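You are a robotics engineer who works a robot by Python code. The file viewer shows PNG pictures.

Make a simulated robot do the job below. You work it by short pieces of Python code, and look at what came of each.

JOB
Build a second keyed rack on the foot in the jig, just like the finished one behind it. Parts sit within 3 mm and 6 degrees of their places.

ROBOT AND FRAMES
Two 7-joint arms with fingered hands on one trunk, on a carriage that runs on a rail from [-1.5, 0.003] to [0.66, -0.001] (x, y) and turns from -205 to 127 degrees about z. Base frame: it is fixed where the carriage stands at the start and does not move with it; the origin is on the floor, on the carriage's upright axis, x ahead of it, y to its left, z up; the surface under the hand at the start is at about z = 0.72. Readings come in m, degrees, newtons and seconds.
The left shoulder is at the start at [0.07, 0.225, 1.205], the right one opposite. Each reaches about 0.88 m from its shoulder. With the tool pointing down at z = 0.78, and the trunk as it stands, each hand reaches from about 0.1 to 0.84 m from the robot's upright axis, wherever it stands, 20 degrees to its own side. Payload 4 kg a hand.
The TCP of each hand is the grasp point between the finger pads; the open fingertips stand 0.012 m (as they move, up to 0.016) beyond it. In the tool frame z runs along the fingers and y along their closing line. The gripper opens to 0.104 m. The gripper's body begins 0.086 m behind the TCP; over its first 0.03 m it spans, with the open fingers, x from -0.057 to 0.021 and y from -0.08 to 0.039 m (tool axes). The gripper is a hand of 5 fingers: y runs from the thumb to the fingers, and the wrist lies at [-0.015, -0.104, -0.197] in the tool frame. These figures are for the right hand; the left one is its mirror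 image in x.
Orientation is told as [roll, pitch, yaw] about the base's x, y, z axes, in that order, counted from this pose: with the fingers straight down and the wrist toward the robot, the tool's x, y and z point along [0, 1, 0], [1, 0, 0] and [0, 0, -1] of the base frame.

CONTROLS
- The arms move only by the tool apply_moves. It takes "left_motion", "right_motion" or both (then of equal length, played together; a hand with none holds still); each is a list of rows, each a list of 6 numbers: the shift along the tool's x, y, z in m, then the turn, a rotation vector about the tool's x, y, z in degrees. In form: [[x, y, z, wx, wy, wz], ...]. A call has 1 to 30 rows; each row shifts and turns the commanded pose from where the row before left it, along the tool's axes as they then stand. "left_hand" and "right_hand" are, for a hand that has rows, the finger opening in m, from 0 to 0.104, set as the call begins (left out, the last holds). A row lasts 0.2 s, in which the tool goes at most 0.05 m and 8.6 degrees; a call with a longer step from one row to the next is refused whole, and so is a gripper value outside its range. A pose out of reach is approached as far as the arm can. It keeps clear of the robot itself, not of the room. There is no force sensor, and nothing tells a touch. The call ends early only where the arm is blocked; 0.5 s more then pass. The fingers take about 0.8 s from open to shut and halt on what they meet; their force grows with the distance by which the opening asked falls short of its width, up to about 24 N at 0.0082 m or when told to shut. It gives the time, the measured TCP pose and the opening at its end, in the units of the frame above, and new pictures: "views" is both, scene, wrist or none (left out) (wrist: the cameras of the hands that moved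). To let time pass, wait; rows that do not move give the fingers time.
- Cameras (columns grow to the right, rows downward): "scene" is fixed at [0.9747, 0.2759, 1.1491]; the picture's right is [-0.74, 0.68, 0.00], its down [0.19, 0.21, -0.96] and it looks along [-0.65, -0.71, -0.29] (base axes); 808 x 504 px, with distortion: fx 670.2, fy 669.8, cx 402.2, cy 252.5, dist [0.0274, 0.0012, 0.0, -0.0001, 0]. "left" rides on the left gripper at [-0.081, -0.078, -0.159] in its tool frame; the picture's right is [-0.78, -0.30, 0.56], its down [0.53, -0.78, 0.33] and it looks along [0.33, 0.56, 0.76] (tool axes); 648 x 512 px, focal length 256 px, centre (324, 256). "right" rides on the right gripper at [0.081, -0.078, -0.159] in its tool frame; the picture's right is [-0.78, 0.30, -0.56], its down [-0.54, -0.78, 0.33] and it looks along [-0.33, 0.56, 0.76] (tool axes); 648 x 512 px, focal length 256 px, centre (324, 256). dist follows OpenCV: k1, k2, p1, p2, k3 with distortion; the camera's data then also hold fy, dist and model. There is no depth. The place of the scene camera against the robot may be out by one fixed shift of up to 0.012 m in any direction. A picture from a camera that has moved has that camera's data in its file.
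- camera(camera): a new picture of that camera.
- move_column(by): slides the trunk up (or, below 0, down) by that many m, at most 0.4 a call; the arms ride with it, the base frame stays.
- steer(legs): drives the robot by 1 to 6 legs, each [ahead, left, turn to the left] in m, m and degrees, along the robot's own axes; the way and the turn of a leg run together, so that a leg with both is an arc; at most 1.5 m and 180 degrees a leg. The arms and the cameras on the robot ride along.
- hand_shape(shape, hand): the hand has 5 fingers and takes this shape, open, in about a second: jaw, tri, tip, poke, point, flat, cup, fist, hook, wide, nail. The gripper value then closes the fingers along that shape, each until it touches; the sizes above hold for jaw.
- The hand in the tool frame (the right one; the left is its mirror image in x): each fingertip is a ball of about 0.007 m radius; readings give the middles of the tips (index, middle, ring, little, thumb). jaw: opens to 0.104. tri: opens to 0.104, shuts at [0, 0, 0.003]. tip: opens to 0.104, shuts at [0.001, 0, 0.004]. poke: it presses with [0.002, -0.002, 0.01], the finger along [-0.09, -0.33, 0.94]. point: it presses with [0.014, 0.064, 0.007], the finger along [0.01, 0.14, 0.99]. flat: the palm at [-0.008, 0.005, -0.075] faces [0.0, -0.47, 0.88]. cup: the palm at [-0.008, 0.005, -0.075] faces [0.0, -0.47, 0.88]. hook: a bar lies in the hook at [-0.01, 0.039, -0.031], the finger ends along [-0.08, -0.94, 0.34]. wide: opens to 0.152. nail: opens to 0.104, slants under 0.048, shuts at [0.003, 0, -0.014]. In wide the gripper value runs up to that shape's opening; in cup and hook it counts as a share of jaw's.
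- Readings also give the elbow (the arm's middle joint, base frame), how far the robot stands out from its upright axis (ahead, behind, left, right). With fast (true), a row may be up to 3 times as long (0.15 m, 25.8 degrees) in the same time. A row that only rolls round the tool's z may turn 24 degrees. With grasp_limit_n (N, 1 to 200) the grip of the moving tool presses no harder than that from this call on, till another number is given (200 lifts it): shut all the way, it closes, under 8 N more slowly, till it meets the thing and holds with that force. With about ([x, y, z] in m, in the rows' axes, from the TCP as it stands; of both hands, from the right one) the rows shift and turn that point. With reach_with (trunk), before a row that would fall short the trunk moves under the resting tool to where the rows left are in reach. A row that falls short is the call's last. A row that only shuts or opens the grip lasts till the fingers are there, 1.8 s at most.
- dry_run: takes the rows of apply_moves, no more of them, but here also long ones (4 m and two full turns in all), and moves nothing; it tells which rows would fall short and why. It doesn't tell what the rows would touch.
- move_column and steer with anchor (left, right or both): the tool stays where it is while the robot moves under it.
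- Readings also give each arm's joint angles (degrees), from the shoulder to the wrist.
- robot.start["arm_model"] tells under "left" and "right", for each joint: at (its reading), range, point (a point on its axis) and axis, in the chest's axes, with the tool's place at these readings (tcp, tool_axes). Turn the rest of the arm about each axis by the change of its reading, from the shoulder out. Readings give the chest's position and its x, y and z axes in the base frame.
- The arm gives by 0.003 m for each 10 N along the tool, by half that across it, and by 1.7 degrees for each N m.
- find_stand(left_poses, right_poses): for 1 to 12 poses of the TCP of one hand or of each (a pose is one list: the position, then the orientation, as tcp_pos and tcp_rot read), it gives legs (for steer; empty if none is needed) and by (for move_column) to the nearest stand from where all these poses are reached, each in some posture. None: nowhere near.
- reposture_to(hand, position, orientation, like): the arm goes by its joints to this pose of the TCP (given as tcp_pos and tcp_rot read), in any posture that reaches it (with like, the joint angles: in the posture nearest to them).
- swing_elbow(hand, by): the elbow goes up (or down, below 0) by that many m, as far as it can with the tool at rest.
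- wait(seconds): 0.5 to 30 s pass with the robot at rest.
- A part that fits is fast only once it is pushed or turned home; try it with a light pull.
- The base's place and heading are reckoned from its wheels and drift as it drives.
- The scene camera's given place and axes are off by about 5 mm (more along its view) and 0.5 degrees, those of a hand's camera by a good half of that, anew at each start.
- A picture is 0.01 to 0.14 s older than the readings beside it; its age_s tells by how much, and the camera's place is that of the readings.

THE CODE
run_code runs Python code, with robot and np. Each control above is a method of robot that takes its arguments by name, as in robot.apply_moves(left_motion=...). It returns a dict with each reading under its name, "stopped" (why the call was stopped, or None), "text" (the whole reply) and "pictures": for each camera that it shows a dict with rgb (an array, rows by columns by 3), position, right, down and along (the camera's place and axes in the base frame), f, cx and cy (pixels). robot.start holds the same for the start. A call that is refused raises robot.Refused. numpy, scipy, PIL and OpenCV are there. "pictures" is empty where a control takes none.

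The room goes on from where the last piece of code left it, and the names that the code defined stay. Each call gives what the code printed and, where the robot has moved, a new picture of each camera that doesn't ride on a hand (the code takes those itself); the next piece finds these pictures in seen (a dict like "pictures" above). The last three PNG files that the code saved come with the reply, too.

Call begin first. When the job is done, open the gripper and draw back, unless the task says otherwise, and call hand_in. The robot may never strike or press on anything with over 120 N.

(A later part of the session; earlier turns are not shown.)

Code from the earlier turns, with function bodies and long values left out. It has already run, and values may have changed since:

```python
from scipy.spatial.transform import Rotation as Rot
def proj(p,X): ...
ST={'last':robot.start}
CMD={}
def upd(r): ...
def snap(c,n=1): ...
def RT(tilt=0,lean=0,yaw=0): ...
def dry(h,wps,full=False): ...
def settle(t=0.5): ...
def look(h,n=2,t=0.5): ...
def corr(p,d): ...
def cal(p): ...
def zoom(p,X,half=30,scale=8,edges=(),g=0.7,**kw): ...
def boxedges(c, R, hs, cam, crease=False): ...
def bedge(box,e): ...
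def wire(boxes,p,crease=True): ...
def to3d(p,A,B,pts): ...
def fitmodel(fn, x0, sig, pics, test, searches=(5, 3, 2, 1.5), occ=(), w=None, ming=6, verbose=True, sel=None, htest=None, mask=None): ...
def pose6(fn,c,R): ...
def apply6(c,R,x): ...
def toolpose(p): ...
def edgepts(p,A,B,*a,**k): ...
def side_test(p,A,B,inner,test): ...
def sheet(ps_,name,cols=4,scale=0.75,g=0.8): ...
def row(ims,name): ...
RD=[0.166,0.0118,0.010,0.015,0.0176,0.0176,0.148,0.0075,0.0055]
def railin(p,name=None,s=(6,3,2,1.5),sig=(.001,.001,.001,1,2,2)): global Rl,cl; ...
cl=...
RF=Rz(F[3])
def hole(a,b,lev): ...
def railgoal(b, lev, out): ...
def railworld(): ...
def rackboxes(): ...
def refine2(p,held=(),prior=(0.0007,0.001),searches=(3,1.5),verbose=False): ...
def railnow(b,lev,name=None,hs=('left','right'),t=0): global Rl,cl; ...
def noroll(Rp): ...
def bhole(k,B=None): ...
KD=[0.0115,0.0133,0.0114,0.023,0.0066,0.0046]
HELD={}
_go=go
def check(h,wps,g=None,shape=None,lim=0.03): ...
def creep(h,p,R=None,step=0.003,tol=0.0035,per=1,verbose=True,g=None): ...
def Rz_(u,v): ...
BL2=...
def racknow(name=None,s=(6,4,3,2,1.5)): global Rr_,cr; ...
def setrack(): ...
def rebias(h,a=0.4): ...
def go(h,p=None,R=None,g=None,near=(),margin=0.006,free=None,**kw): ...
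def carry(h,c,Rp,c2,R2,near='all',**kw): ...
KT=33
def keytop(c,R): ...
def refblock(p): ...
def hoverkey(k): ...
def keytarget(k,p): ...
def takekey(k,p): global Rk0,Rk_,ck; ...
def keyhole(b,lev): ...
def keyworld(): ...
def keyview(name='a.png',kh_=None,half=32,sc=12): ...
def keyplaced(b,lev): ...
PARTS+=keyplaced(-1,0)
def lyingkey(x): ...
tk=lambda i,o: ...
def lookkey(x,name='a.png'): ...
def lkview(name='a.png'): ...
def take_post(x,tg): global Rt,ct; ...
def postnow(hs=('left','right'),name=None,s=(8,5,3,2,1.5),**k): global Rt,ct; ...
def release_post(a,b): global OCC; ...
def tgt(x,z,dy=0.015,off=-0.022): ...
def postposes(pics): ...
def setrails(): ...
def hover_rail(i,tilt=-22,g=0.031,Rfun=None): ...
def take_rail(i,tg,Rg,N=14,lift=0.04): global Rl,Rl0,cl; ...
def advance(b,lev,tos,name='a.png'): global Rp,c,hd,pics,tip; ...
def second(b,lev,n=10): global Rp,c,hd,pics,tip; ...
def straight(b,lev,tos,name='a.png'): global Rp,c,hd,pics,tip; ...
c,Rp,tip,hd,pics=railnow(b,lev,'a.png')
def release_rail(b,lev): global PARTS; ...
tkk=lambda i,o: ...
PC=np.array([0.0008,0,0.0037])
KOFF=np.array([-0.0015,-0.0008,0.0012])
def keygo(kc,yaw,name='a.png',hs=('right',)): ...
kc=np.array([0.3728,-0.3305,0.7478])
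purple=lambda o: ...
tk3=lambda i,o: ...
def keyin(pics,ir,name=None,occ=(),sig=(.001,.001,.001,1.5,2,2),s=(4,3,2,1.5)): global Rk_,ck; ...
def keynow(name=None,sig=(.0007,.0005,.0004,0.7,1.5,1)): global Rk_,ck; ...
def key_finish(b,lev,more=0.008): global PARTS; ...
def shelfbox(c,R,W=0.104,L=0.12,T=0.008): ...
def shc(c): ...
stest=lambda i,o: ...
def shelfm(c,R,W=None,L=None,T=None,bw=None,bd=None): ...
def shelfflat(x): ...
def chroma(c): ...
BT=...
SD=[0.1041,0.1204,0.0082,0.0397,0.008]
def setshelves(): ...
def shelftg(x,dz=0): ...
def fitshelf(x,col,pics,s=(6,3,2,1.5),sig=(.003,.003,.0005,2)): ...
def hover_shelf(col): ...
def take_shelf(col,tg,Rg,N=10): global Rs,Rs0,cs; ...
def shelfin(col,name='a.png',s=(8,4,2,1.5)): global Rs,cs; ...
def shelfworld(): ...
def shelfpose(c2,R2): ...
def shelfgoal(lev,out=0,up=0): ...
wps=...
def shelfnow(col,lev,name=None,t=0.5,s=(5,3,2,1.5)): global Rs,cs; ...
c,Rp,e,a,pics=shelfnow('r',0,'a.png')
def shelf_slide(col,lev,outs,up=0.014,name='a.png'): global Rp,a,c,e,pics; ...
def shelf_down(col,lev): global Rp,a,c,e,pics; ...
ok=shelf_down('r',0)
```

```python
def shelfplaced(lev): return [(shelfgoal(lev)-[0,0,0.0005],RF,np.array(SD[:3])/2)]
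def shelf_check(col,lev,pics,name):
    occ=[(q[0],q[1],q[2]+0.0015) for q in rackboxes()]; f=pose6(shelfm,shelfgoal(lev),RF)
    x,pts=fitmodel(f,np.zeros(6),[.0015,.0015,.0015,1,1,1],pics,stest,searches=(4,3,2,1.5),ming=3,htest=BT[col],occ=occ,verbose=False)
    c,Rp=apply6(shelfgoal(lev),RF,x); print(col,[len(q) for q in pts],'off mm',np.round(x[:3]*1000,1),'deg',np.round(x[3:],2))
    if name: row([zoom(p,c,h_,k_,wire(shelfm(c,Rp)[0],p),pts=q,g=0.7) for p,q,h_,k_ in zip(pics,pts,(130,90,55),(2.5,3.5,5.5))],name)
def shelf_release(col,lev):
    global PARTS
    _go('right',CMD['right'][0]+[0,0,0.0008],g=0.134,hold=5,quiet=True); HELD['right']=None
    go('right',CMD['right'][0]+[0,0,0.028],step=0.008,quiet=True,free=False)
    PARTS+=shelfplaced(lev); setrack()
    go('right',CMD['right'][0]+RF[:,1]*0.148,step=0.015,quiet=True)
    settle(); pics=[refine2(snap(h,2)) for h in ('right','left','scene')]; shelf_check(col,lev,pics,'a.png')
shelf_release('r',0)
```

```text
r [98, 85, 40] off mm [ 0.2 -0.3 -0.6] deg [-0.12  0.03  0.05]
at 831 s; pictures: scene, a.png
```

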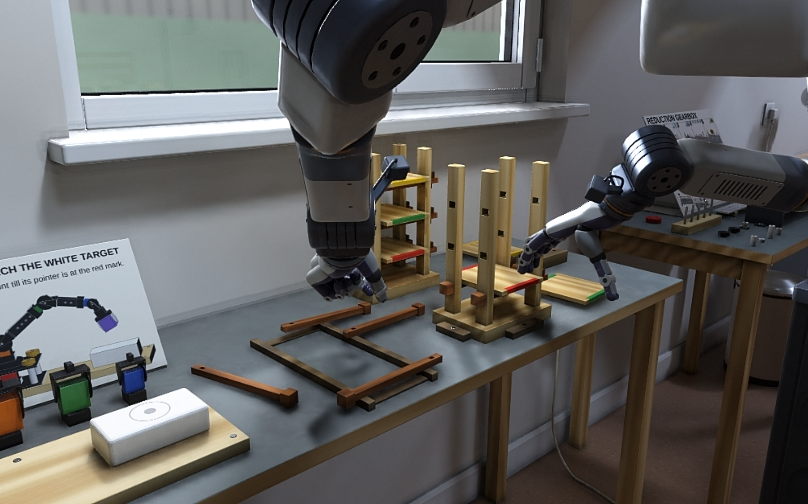

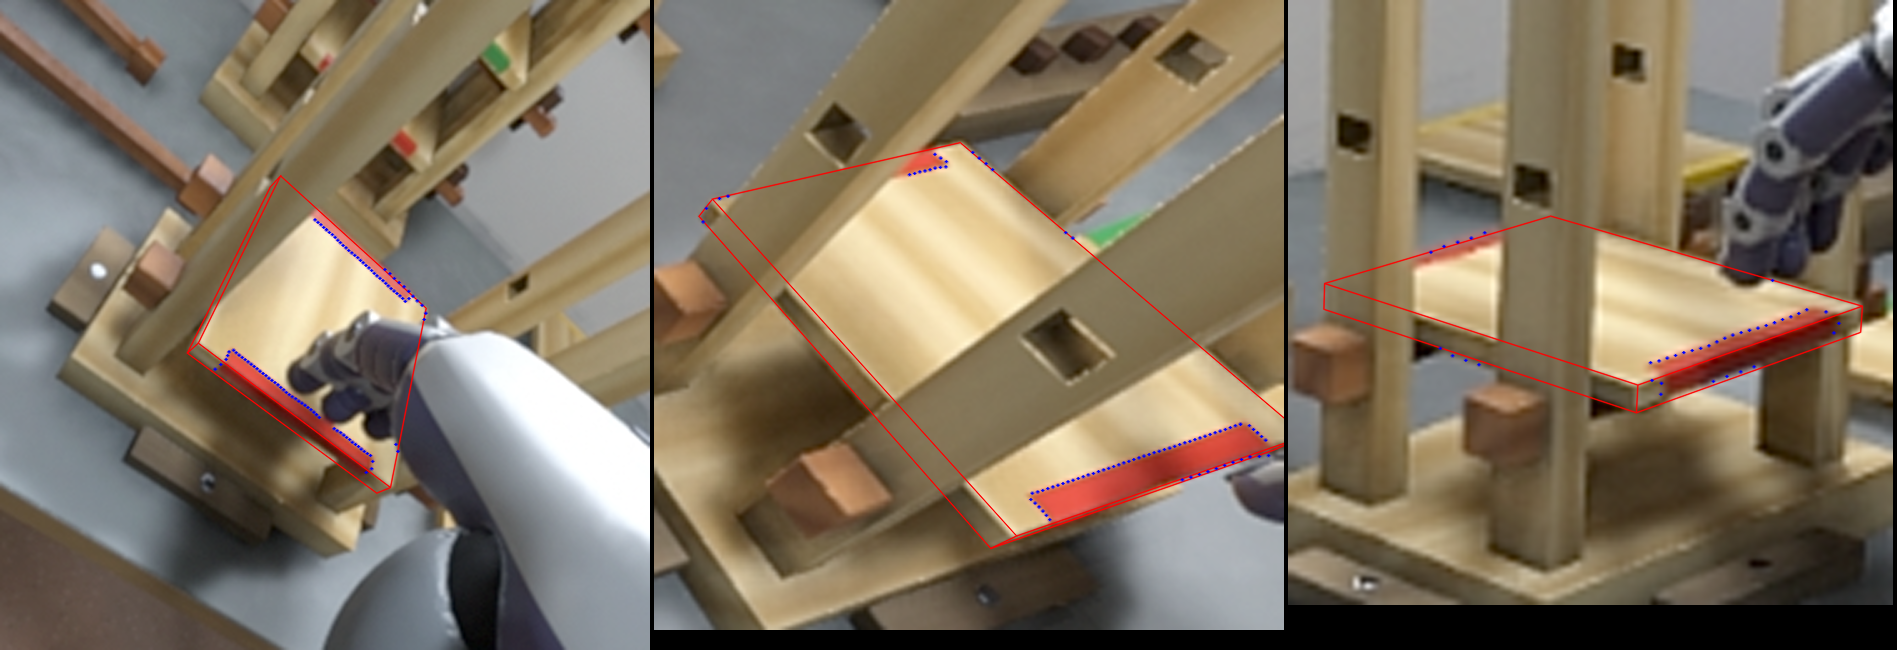

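```python
go('right',(0.10,-0.24,0.87),RT(10),quiet=True)
upd(robot.hand_shape(shape='tip',hand='right')); _go('right',g=0.012,hold=2,quiet=True)
def robs(lev): return np.array([0.10,-0.295,0.81+0.068*lev]),RT(25,0,-25)
b,lev=-1,1
check('right',[robs(lev)]); dry('right',[robs(lev)]); go('right',*robs(lev),quiet=True)
go('left',(0.50,-0.35,0.83),RT(-22),quiet=True)
tg,Rg,good=hover_rail(0,g=0.028); print(good)
for ps_ in (60,80,106):
    dry('left',[((0.55,-0.38,0.82),RT(-22,0,ps_/2)),((0.57,-0.387,0.80),RT(-22,0,ps_)),((0.57,-0.387,0.735),RT(-22,0,ps_))])
for ps_ in (-100,-130,-160):
    dry('left',[((0.45,-0.45,0.82),RT(0,0,ps_/2)),((0.45,-0.45,0.80),RT(0,0,ps_)),((0.45,-0.45,0.735),RT(0,0,ps_))])
```

```text
[ 0.1   -0.295  0.878] {'rack': (np.float64(23.7), 1.0, 2)}
every row is in reach
fit [ 0.521  -0.3257  0.7374  1.8644  0.0426  0.166   0.0118  0.01    0.015   0.0176  0.0176  0.148   0.0075  0.0055] 
  sd [0.0003 0.0002 0.0004 0.0828 0.1831 0.     0.     0.     0.     0.     0.     0.     0.     0.    ] n [150] med 0.06
fit [ 0.5203 -0.3276  0.7376  1.7544  0.1337  0.166   0.0118  0.01    0.015   0.0176  0.0176  0.148   0.0075  0.0055] 
  sd [0.0002 0.0002 0.0003 0.0753 0.1493 0.     0.     0.     0.     0.     0.     0.     0.     0.    ] n [183] med 0.07
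cam-cmd [ 0.2 -1.1 -0.3]
[ 0.53  -0.327  0.741] {'table': (np.float64(10.7), 1.0, 0), 'rails': (np.float64(2.6), 0.67, 0), 'tray': (np.float64(5.3), 1.0, 0)}
every row is in reach
True
every row is in reach
every row is in reach
every row is in reach
every row is in reach
every row is in reach
every row is in reach
at 841 s; pictures: scene, a.png
```

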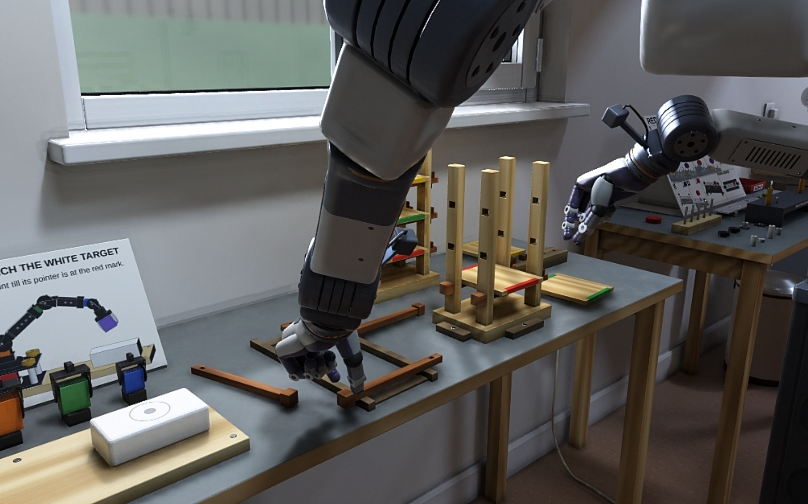

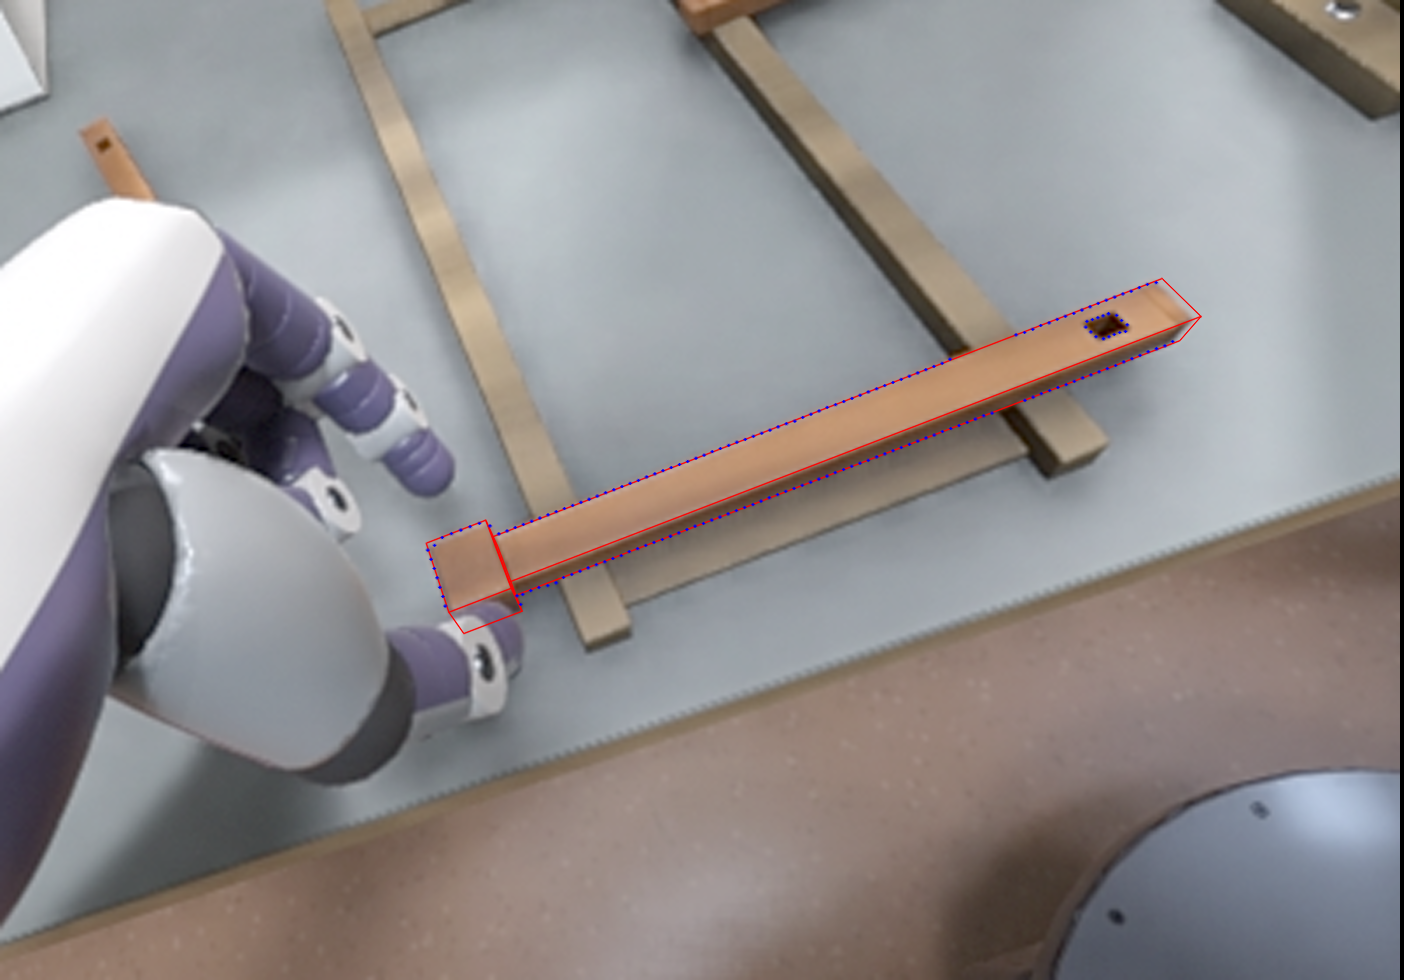

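```python
def rail_bring(b,lev):
    global c,Rp,tip,hd,pics
    c,Rp=railworld(); g0=railgoal(b,lev,0.185); dR=RF@Rp.T; pe=g0+dR@(CMD['left'][0]-c); Re=dR@CMD['left'][1]
    H=HELD['left']; HELD['left']=None; check('left',[(pe,Re),(pe-[0.175,0,0],Re)]); HELD['left']=H
    r=dry('left',[(pe+[0.04,0,0],Re),(pe,Re),(pe-[0.09,0,0],Re),(pe-[0.187,0,0],Re)])
    if 'every row' not in r['text']: return False
    carry('left',c,Rp,railgoal(b,lev,0.235),RF,near=(),step=0.025,quiet=True)
    p=cal(look('left')); railin(p,s=(12,6,3,2,1.5))
    c,Rp=railworld(); carry('left',c,Rp,railgoal(b,lev,0.185),RF,near=(),step=0.015,quiet=True)
    c,Rp,tip,hd,pics=railnow(b,lev,'a.png',t=0.5); HELD['left']=None; return True
ok=take_rail(0,tg,Rg); print(ok)
if ok: ok=rail_bring(b,lev); sheet(pics[:2],'b.png',cols=2,scale=1.4)
```

```text
creep ok cmd [ 0.5296 -0.3267  0.741 ] meas [ 0.5295 -0.3264  0.7407] [-22.2, 0.2, -88.0] lag mm [-2.4 -0.  -0.9  0.1  0.1 -0.3]
left at [ 0.5296 -0.3263  0.7408] [-22.2, 0.2, -87.9] err mm [ 0.   0.4 -0.2] deg [0.2 0.1 0.3] w 0.0142
[[-0.0002, 0.0106, 0.004], [0.008, -0.0028, -0.0571], [0.0252, -0.0061, -0.0646], [0.0364, -0.0053, -0.0706], [-0.0002, -0.016, 0.0034]]
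fit [ 0.5201 -0.3239  0.7376  1.7733 -0.0542  0.166   0.0118  0.01    0.015   0.0176  0.0176  0.148   0.0075  0.0055] 
  sd [0.0001 0.0002 0.0003 0.0831 0.1655 0.     0.     0.     0.     0.     0.     0.     0.     0.    ] n [192] med 0.1
in hand [-7.3 -2.3  5.9]
left at [ 0.529  -0.3256  0.7806] [-22.1, 0.2, -88.4] err mm [-0.6  1.1 -0.4] deg [ 0.2 -0.  -0.2] w 0.0142
in hand [-7.6 -2.6  5.5] [ 0.15 -3.1   0.07] w 0.0142
True
[ 0.423 -0.437  0.856] {}
[ 0.248 -0.437  0.856] {'rack': (np.float64(10.4), 1.0, 0)}
every row is in reach
in hand [-7.9 -2.4  5.3] [ 0.6  -3.63  0.07] w 0.0142
[143, 47, 21] tip [19.9  1.6 -2.8] head [185.9   1.2  -2.2] rot [ 0.1 -0.2 -0.1]
at 853 s; pictures: scene, a.png, b.png
```

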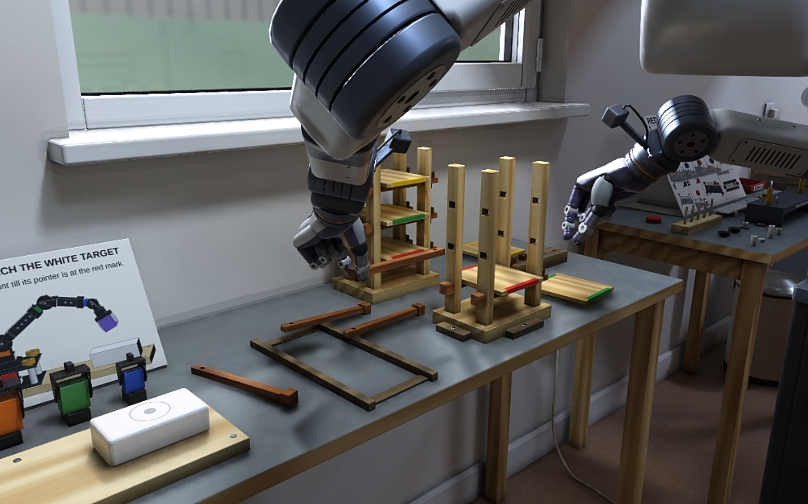

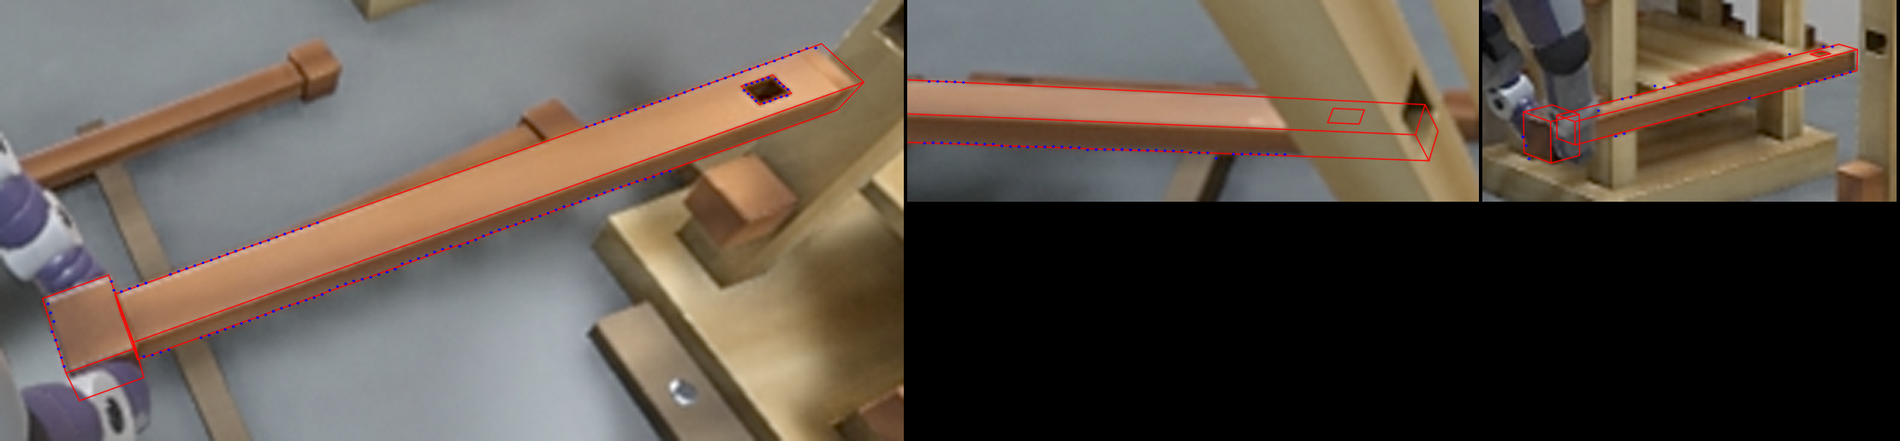

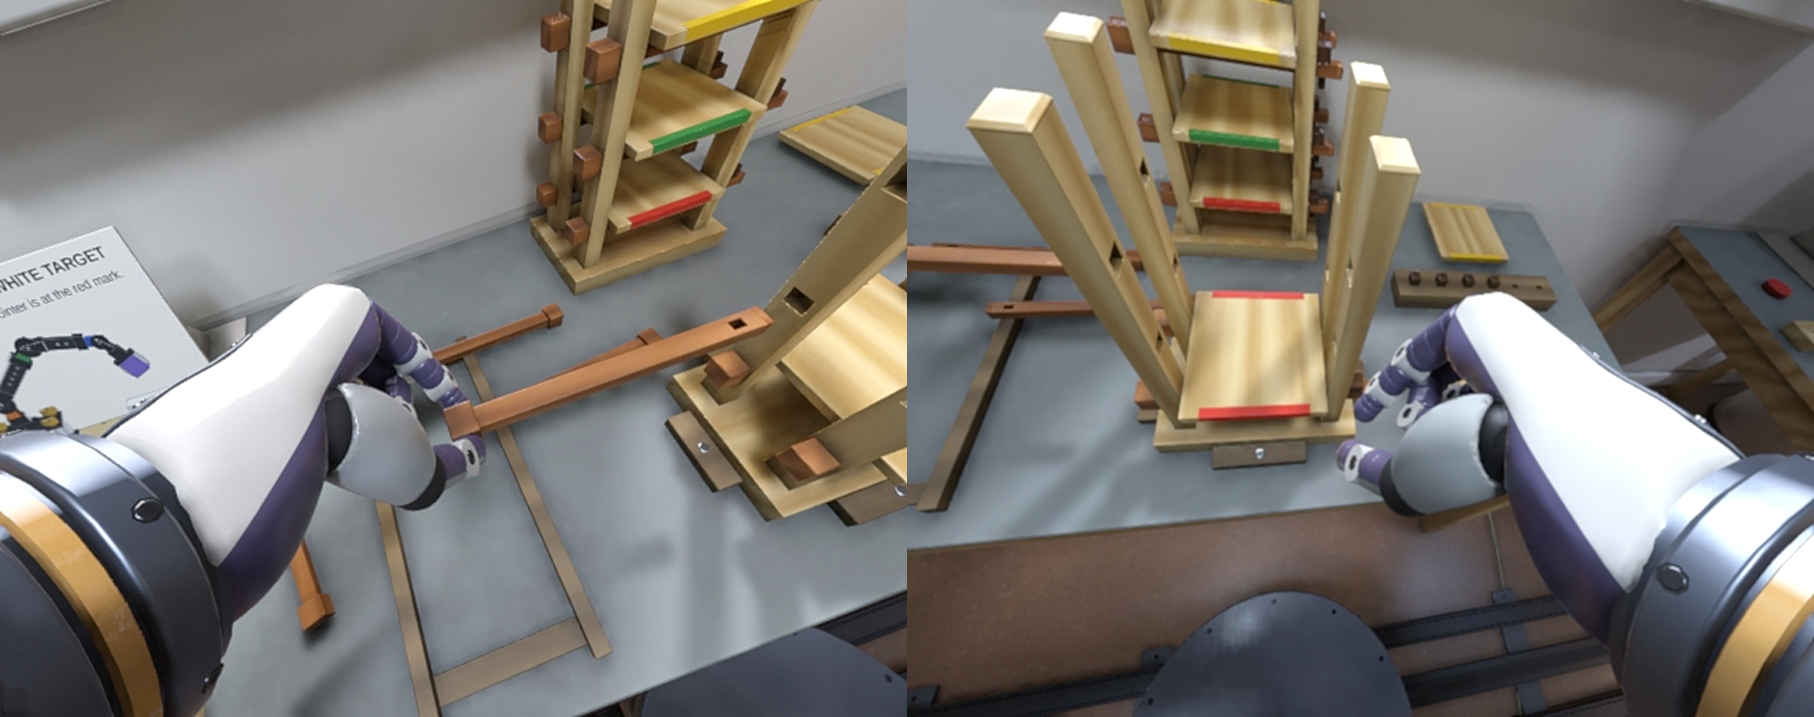

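```python
def topshift(ps):
    ps=corr(ps,-ps['dcorr']) if 'dcorr' in ps else cal(ps); o=ps['position']; bx=rackboxes(); out=[]
    for j,b_ in enumerate(bx):
        for e in boxedges(*b_,o):
            if e[0]!=0: continue
            A,B=bedge(b_,e); pts=edgepts(ps,A,B,4,side_test(ps,A,B,b_[0],lambda i,o_: i[0]>i[2]+14 and not o_[0]>o_[2]+14),ming=4,spacing=2)
            if not len(pts): continue
            X=to3d(ps,A,B,pts); ok=(X[:,2]>0.935)&(X[:,2]<0.978)
            out+=list((pts[ok]-proj(ps,X[ok]))[:,0]) if ok.any() else []
    return (round(float(np.mean(np.clip(out,np.median(out)-0.7,np.median(out)+0.7)))/0.45,2),len(out)) if len(out)>5 else (np.nan,0)
print([topshift(snap('scene',1)) for i in range(3)],topshift(pics[2])); TS0=topshift(snap('scene',4))[0]
def feed(b,lev,face,pivot,n=16,bias=(0,-0.0003),tol=0.0007):
    # feed the tip through the mouth of a hole whose face is at `face` (tip coordinate)
    global c,Rp,tip,hd,pics
    fails=0; tries=[(0,0),(0,-0.0005),(0,0.0005),(0.0005,0),(-0.0005,0),(0,0),(0,-0.0005),(0,0.0005)]
    for i in range(n):
        d=tip[0]-face
        if d<-0.0045: return True
        er=np.array([0,tip[1]-bias[0]-tries[fails%8][0],tip[2]-bias[1]-tries[fails%8][1]]); err=np.abs(er).max()
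        lat=er*(hd[0]+0.008)/(-tip[0]-0.008)*0.9 if pivot else -er*0.9
        if d<-0.0023: dx=-0.003; lat*=0.3
        elif d>0.0025: dx=0.0012-d
        elif err<tol: dx=-0.0026; lat*=0.5
        elif d<-0.0002: dx=0.0008
        else: dx=0
        x0=tip[0]
        _go('left',CMD['left'][0]+RF@(lat+[dx,0,0]),step=0.005,quiet=True)
        c,Rp,tip,hd,pics=railnow(b,lev); ts=topshift(pics[2])[0]-TS0; short=tip[0]-(x0+dx)
        if abs(ts)>0.8 or (dx<-0.002 and short>0.0014 and tip[0]-face<0.001):
            back=max(short,0)+0.0008+min(abs(np.nan_to_num(ts))*0.0006,0.003); fails+=1
            print('  blocked: short',round(short*1000,1),'tops',round(ts,1)); _go('left',CMD['left'][0]+RF[:,0]*back,quiet=True); c,Rp,tip,hd,pics=railnow(b,lev)
            ts=topshift(pics[2])[0]-TS0
            if abs(ts)>1.5: print('rack stays shifted',ts); return False
    return tip[0]-face<-0.0045
carry('left',c,Rp,railgoal(b,lev,RD[0]+0.006),noroll(Rp),quiet=True,step=0.01); c,Rp,tip,hd,pics=railnow(b,lev)
ok=feed(b,lev,0,False); print(ok,topshift(pics[2]),TS0)
row([zoom(q,railgoal(b,lev,0),24,12,g=0.6) for q in pics],'b.png')
```

```text
[(-0.01, 82), (-0.01, 82), (0.0, 81)] (-0.0, 82)
[159, 74, 31] tip [ 7.1 -1.9  0.8] head [173.1  -1.    0.2] rot [-0.2  0.2  0.3]
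[148, 79, 24] tip [-0.9 -0.5 -0.5] head [165.1  -0.1  -2. ] rot [-0.   0.5  0.1]
[145, 80, 25] tip [-3.2 -0.2 -0.1] head [162.8   0.3  -1.4] rot [0.1 0.4 0.2]
[145, 80, 23] tip [-6.   0.  -0.2] head [160.    0.4  -1.4] rot [0.1 0.4 0.1]
True (-0.03, 82) 0.01
at 855 s; pictures: scene, b.png
```

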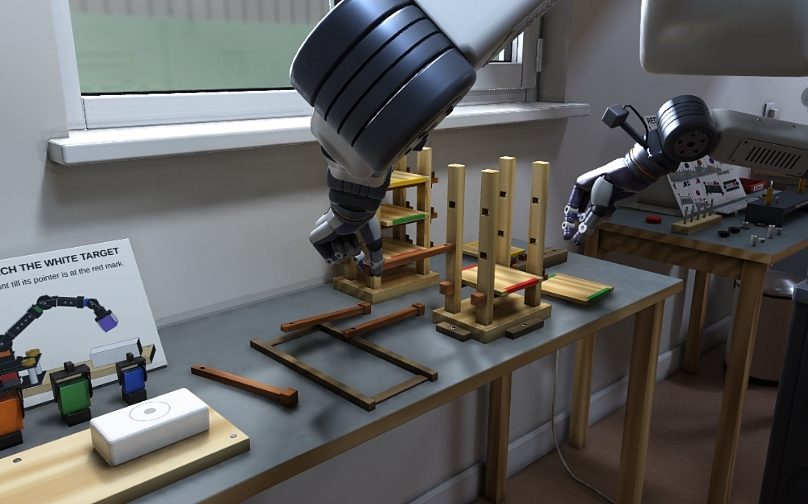

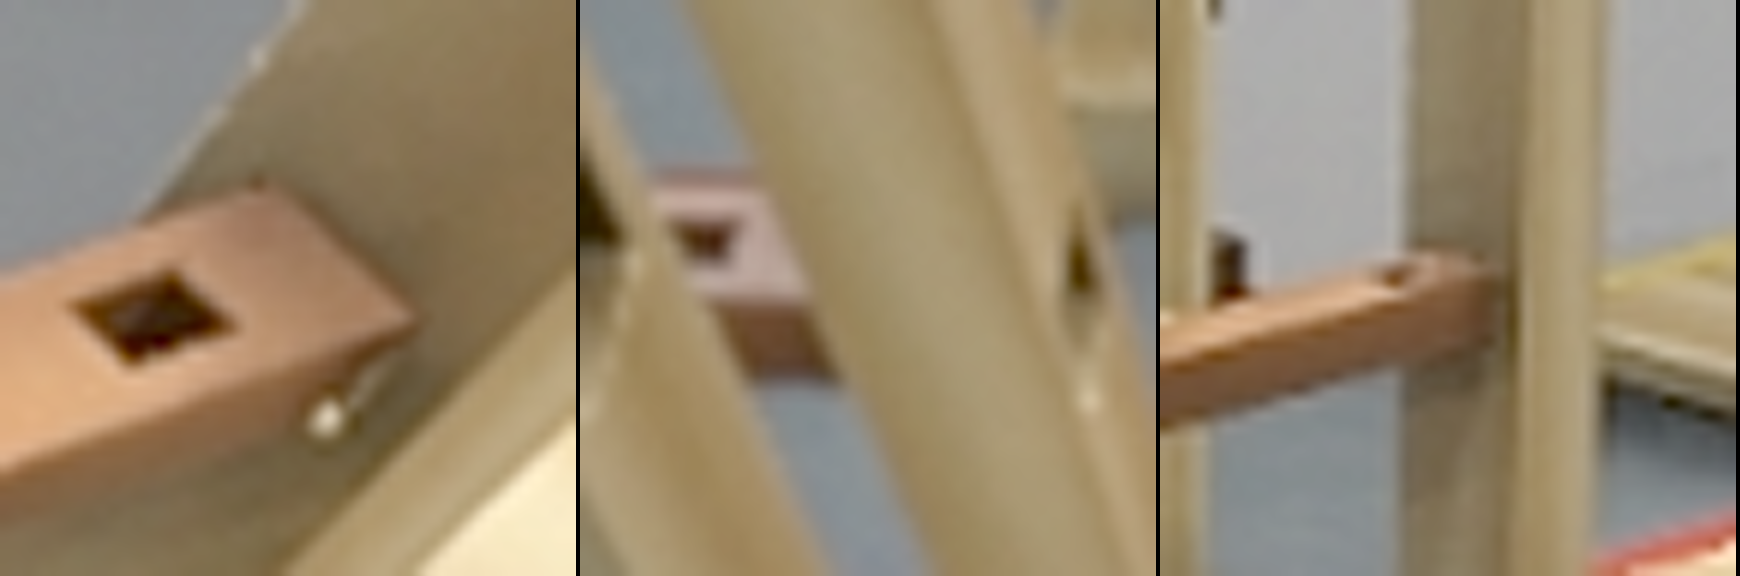

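```python
def glide(b,lev,to,stepmax=0.015,name='a.png'):
    global c,Rp,tip,hd,pics
    for i in range(20):
        if tip[0]<to+0.001: return True
        dx=max(to-tip[0],-stepmax); x0=tip[0]
        _go('left',CMD['left'][0]+RF@np.array([dx,-0.7*hd[1],-0.7*(hd[2]+0.0002)]),step=0.005,quiet=True)
        c,Rp,tip,hd,pics=railnow(b,lev,name); ts=topshift(pics[2]); 
        if abs(ts[0]-TS0)>0.3 or ts[1]<20: print('   tops',ts)
        dc=np.abs(np.array([q.get('dcorr',np.zeros(6))[:3] for q in pics])).max()
        if tip[0]-(x0+dx)>0.003 or abs(ts[0]-TS0)>1.5 or dc>0.003 or ST['last']['stopped']:
            print('STOP',dc); _go('left',CMD['left'][0]+RF[:,0]*0.002,quiet=True); return False
    return False
ok=glide(b,lev,-0.119) and feed(b,lev,-0.124,True); print(ok,topshift(pics[2]))
row([zoom(q,hole(-1,b,lev)+[0.008,0,0],24,12,g=0.6) for q in pics],'b.png')
```

```text
[111, 75, 25] tip [-20.3  -1.3  -0.6] head [145.7  -0.7  -0.7] rot [0.2 0.  0.2]
[97, 92, 22] tip [-35.5  -0.1   0.3] head [130.5   0.5   0.1] rot [0.1 0.1 0.2]
[93, 98, 28] tip [-49.9  -1.4  -0.6] head [116.1  -0.8   0.3] rot [ 0.1 -0.3  0.2]
[103, 92, 25] tip [-65.2  -0.4   0.3] head [100.8   0.6  -0.8] rot [0.2 0.4 0.3]
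[108, 85, 28] tip [-80.6  -0.5   0.4] head [85.4  0.4 -0.8] rot [0.3 0.4 0.3]
[113, 79, 22] tip [-95.8  -0.6   0.7] head [70.2 -0.5 -0.5] rot [0.2 0.4 0. ]
[107, 70, 8] tip [-111.    -1.1    0.1] head [55.   0.6 -0.8] rot [0.2 0.3 0.6]
[104, 66, 4] tip [-119.3   -1.9    0. ] head [46.7 -0.5 -0. ] rot [0.1 0.  0.5]
[107, 64, 0] tip [-121.5   -0.7   -0.2] head [44.5 -0.3  0.4] rot [ 0.1 -0.2  0.1]
[108, 66, 0] tip [-123.6    0.4   -0.7] head [42.4 -1.1  0.3] rot [ 0.1 -0.3 -0.5]
[101, 65, 0] tip [-125.9    0.2   -1.3] head [40.1 -1.1  0.1] rot [ 0.1 -0.5 -0.5]
[93, 63, 1] tip [-125.4    0.9   -0. ] head [40.6 -0.8  0. ] rot [ 0.1 -0.  -0.6]
[99, 70, 1] tip [-125.1   -0.2   -0. ] head [40.9 -0.3  0.4] rot [ 0.  -0.1 -0. ]
[93, 59, 1] tip [-127.3   -0.9   -1. ] head [38.7 -0.6  0.3] rot [ 0.  -0.5  0.1]
[83, 65, 1] tip [-130.     0.3   -0.2] head [36.  -0.5  0.8] rot [ 0.  -0.3 -0.3]
True (-0.4, 26)
at 868 s; pictures: scene, a.png, b.png
```

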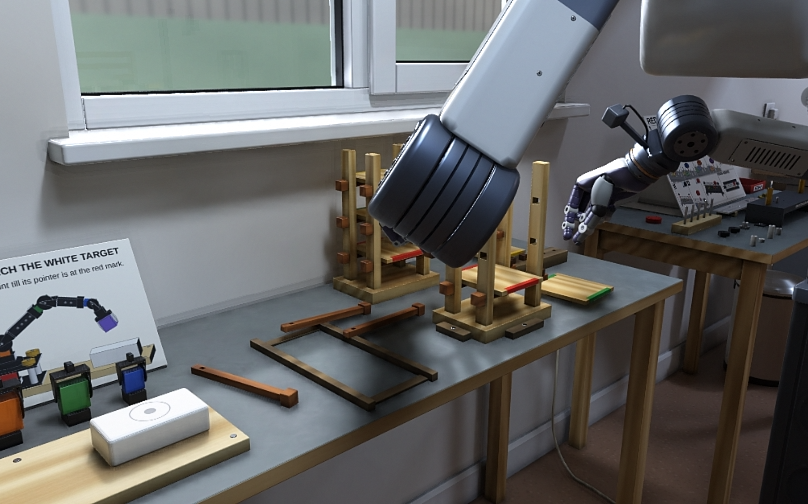

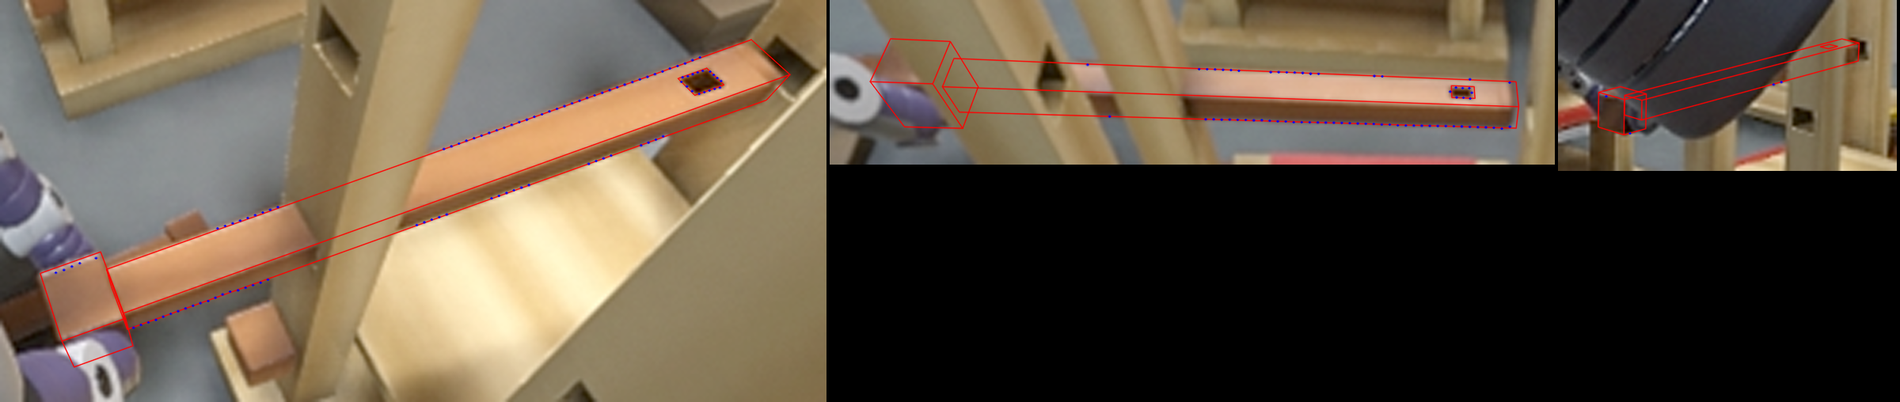

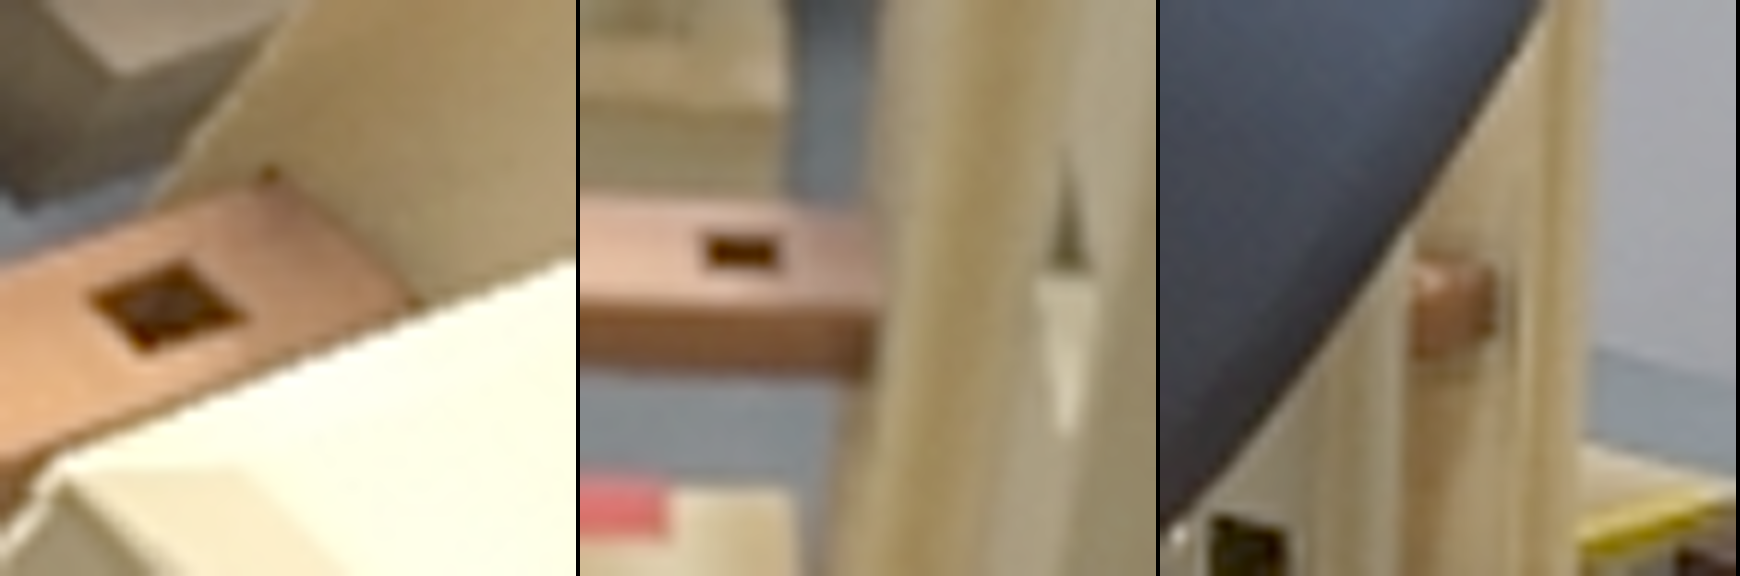

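```python
check('left',[(CMD['left'][0]-[0.036,0,0],CMD['left'][1])])
ok=glide(b,lev,-0.162,0.011); print(ok,topshift(pics[2]),ST['last']['left_fingertips'],cl)
row([zoom(q,railgoal(b,lev,0),30,10,g=0.6) for q in pics],'b.png')
```

```text
[ 0.238 -0.436  0.858] {'rack': (np.float64(-0.2), 1.0, 20)}
[76, 60, 0] tip [-140.5   -0.4   -0.5] head [25.5 -0.2  0.9] rot [ 0.1 -0.5  0. ]
   tops (-0.38, 25)
[62, 55, 0] tip [-150.6   -0.4   -0.2] head [15.4 -0.1  0.4] rot [ 0.2 -0.2  0.1]
   tops (-0.7, 25)
[23, 54, 0] tip [-163.2   -2.    -1.8] head [2.8 0.6 0.7] rot [ 0.1 -0.8  0.9]
True (-0.16, 22) [[-0.0025, 0.0126, 0.0035], [0.0082, -0.0019, -0.0587], [0.0254, -0.0038, -0.0664], [0.0367, -0.007, -0.0709], [-0.001, -0.0146, 0.0019]] [-0.0081 -0.0028  0.0057]
at 870 s; pictures: scene, a.png, b.png
```

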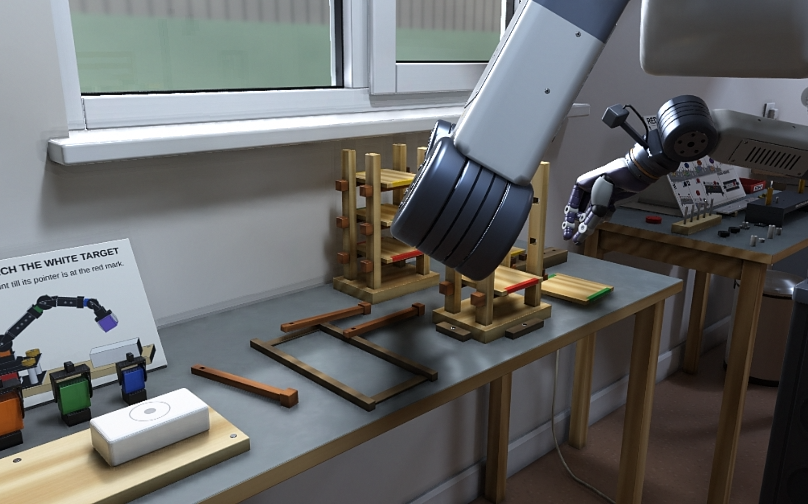

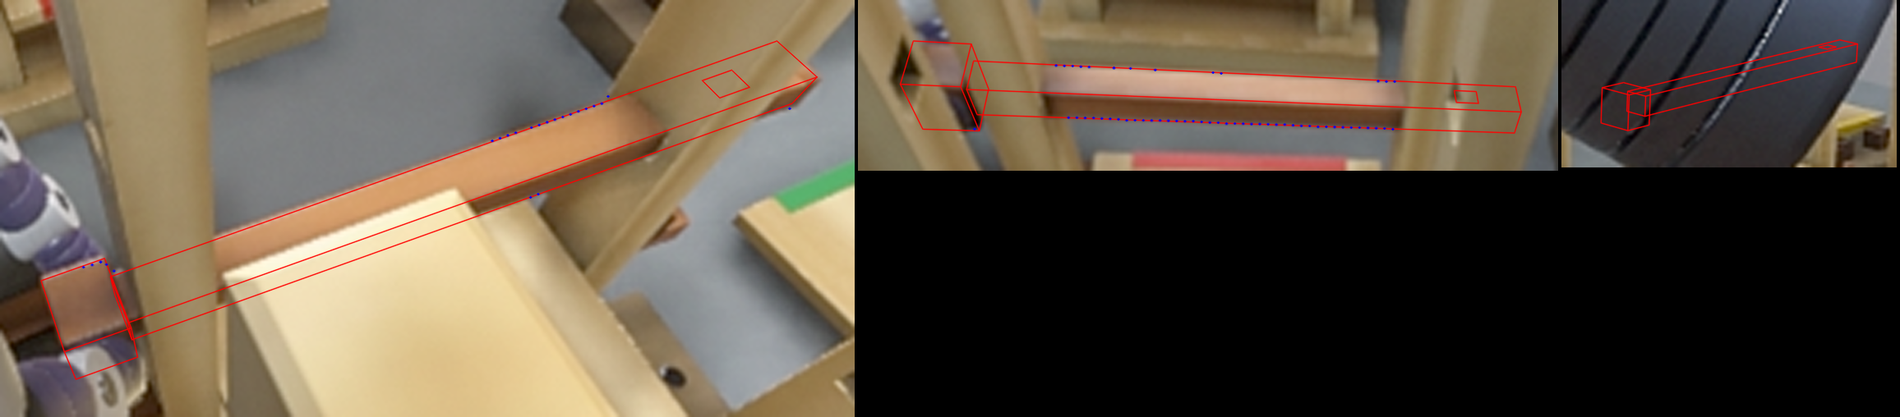

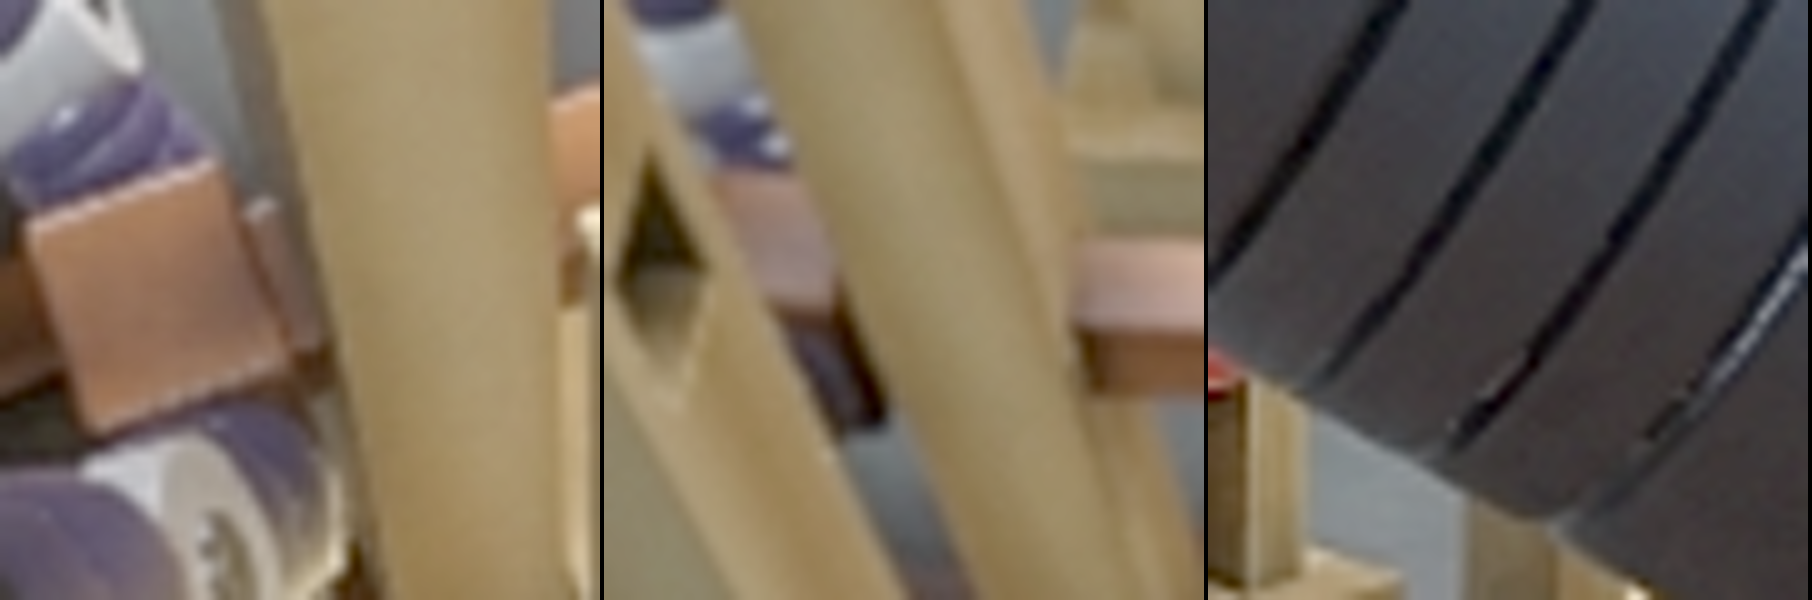

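```python
creep('left',CMD['left'][0]-RF[:,0]*(hd[0]+0.0012),step=0.002,tol=0.0025)
c,Rp,tip,hd,pics=railnow(b,lev,'a.png'); print(ST['last']['left_fingertips'],cl,topshift(pics[2]),[np.round(q.get('dcorr',np.zeros(6))*1000,1) for q in pics])
row([zoom(q,railgoal(b,lev,0),30,10,g=0.6) for q in pics[:2]],'b.png')
```

```text
creep ok cmd [ 0.2368 -0.4354  0.8561] meas [ 0.2392 -0.4374  0.8572] [-25.9, -0.8, -89.6] lag mm [0.4 1.2 2.4]
[57, 55, 0] tip [-165.6   -0.5   -0.6] head [ 0.4 -1.1 -0.9] rot [ 0.2  0.1 -0.2]
[[-0.0025, 0.0126, 0.0035], [0.0082, -0.0019, -0.0587], [0.0254, -0.0038, -0.0664], [0.0367, -0.007, -0.0709], [-0.001, -0.0146, 0.0019]] [-0.0078 -0.0014  0.0064] (0.06, 21) [array([ 0.2,  0.7, -0.2, -1.1,  0.6, -0.4]), array([-0.2,  0.4, -0.1,  0.9, -0.4, -0.6]), array([ 0.1,  0. , -0. , -0. ,  0.3,  0.1])]
at 871 s; pictures: scene, a.png, b.png
```

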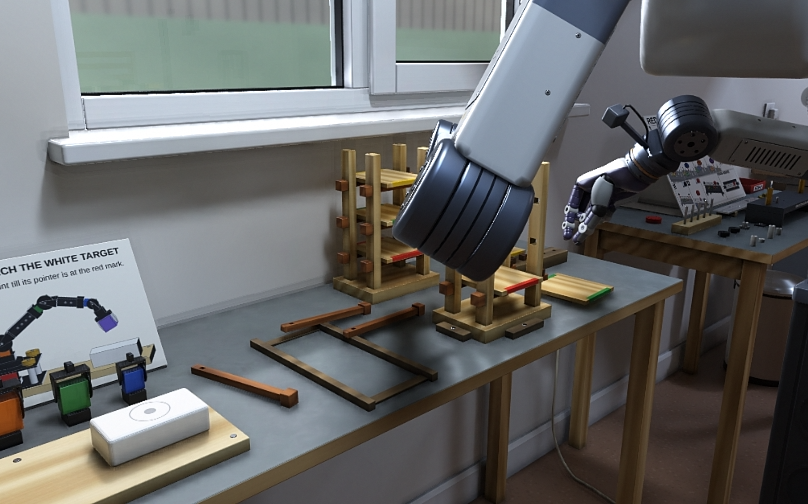

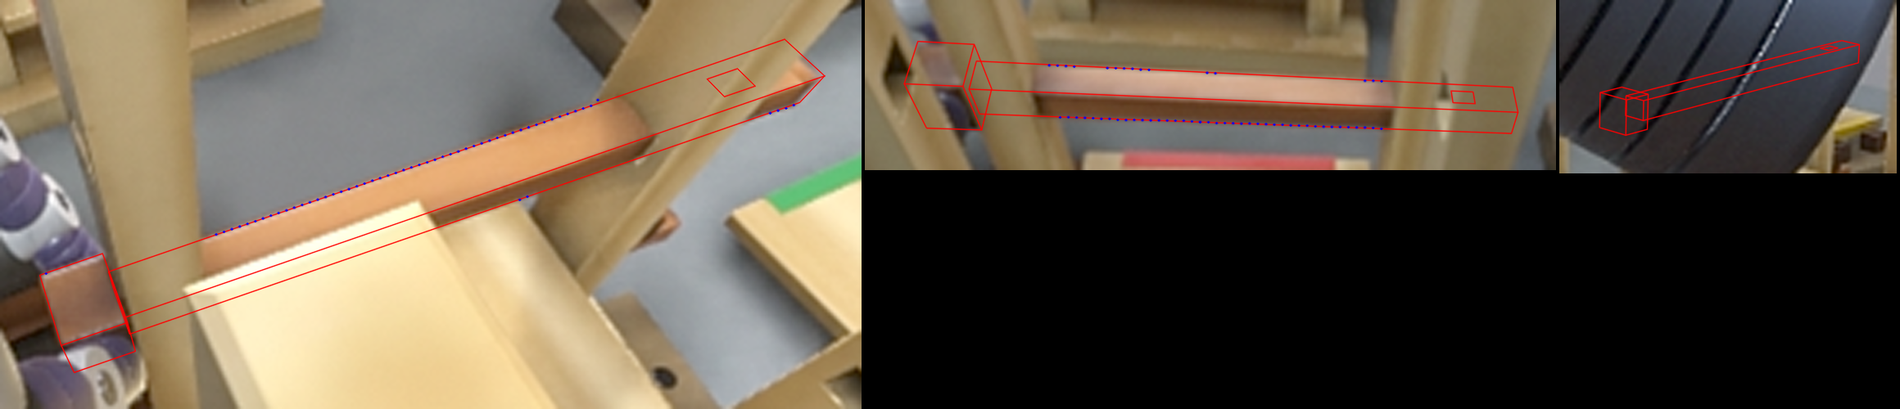

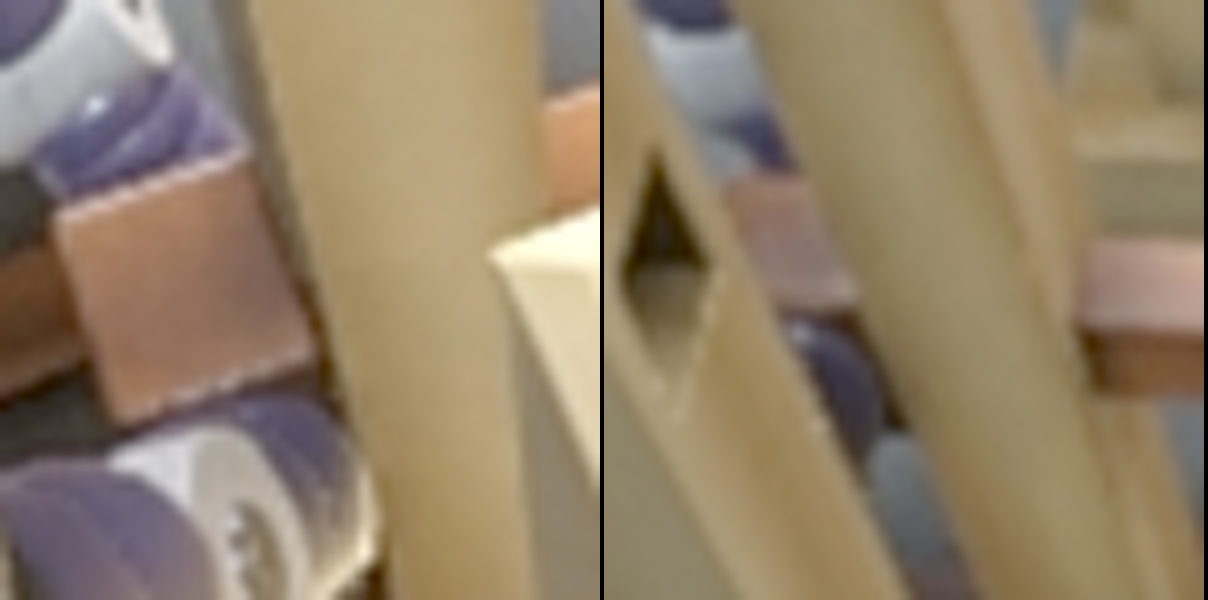

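```python
release_rail(b,lev)
go('left',(0.40,-0.40,0.88),RT(-25),quiet=True)
def hover_key(k):
    global kc
    kc=bhole(k,BL2)+[0,0,KD[2]/2]; Rg=RT(KT,0,BL2[3]); tg=kc+KOFF-Rg@PC
    go('right',(tg[0]-0.015,-0.50,0.84),Rg,g=0.026,quiet=True)
    go('right',tg+[-0.008,0,0.03],quiet=True)
    go('right',tg+[-0.004,0,0.015],near=('block',),free=True,step=0.01,quiet=True)
    c,d,pics=keygo(kc,BL2[3],'b.png'); print('block',refblock(pics[0]))
    if np.abs(c-kc).max()>0.0025: print('key not where expected'); return False
    _go('right',CMD['right'][0]+d+[0,0,0.01],step=0.006,quiet=True)
    if not creep('right',CMD['right'][0]-[0,0,0.01],step=0.004,tol=0.003): return False
    c,d,pics=keygo(kc,BL2[3]); off,n=refblock(pics[0]); print('block',off,n)
    if np.abs(d).max()>0.0009:
        _go('right',CMD['right'][0]+d*0.7,quiet=True); c,d,pics=keygo(kc,BL2[3])
    kc=np.array([c[0],c[1],kc[2]])
    return np.abs(d).max()<0.002
go('right',(0.0,-0.30,0.87),RT(30),quiet=True)
ok=hover_key(2); print(ok)
```

```text
[16] key [ 0.5  3.8 -0. ] to go [  5.5   4.8 -15. ]
block (array([0.    , 0.0019, 0.0002]), 139)
key not where expected
False
at 883 s; pictures: scene, b.png
```

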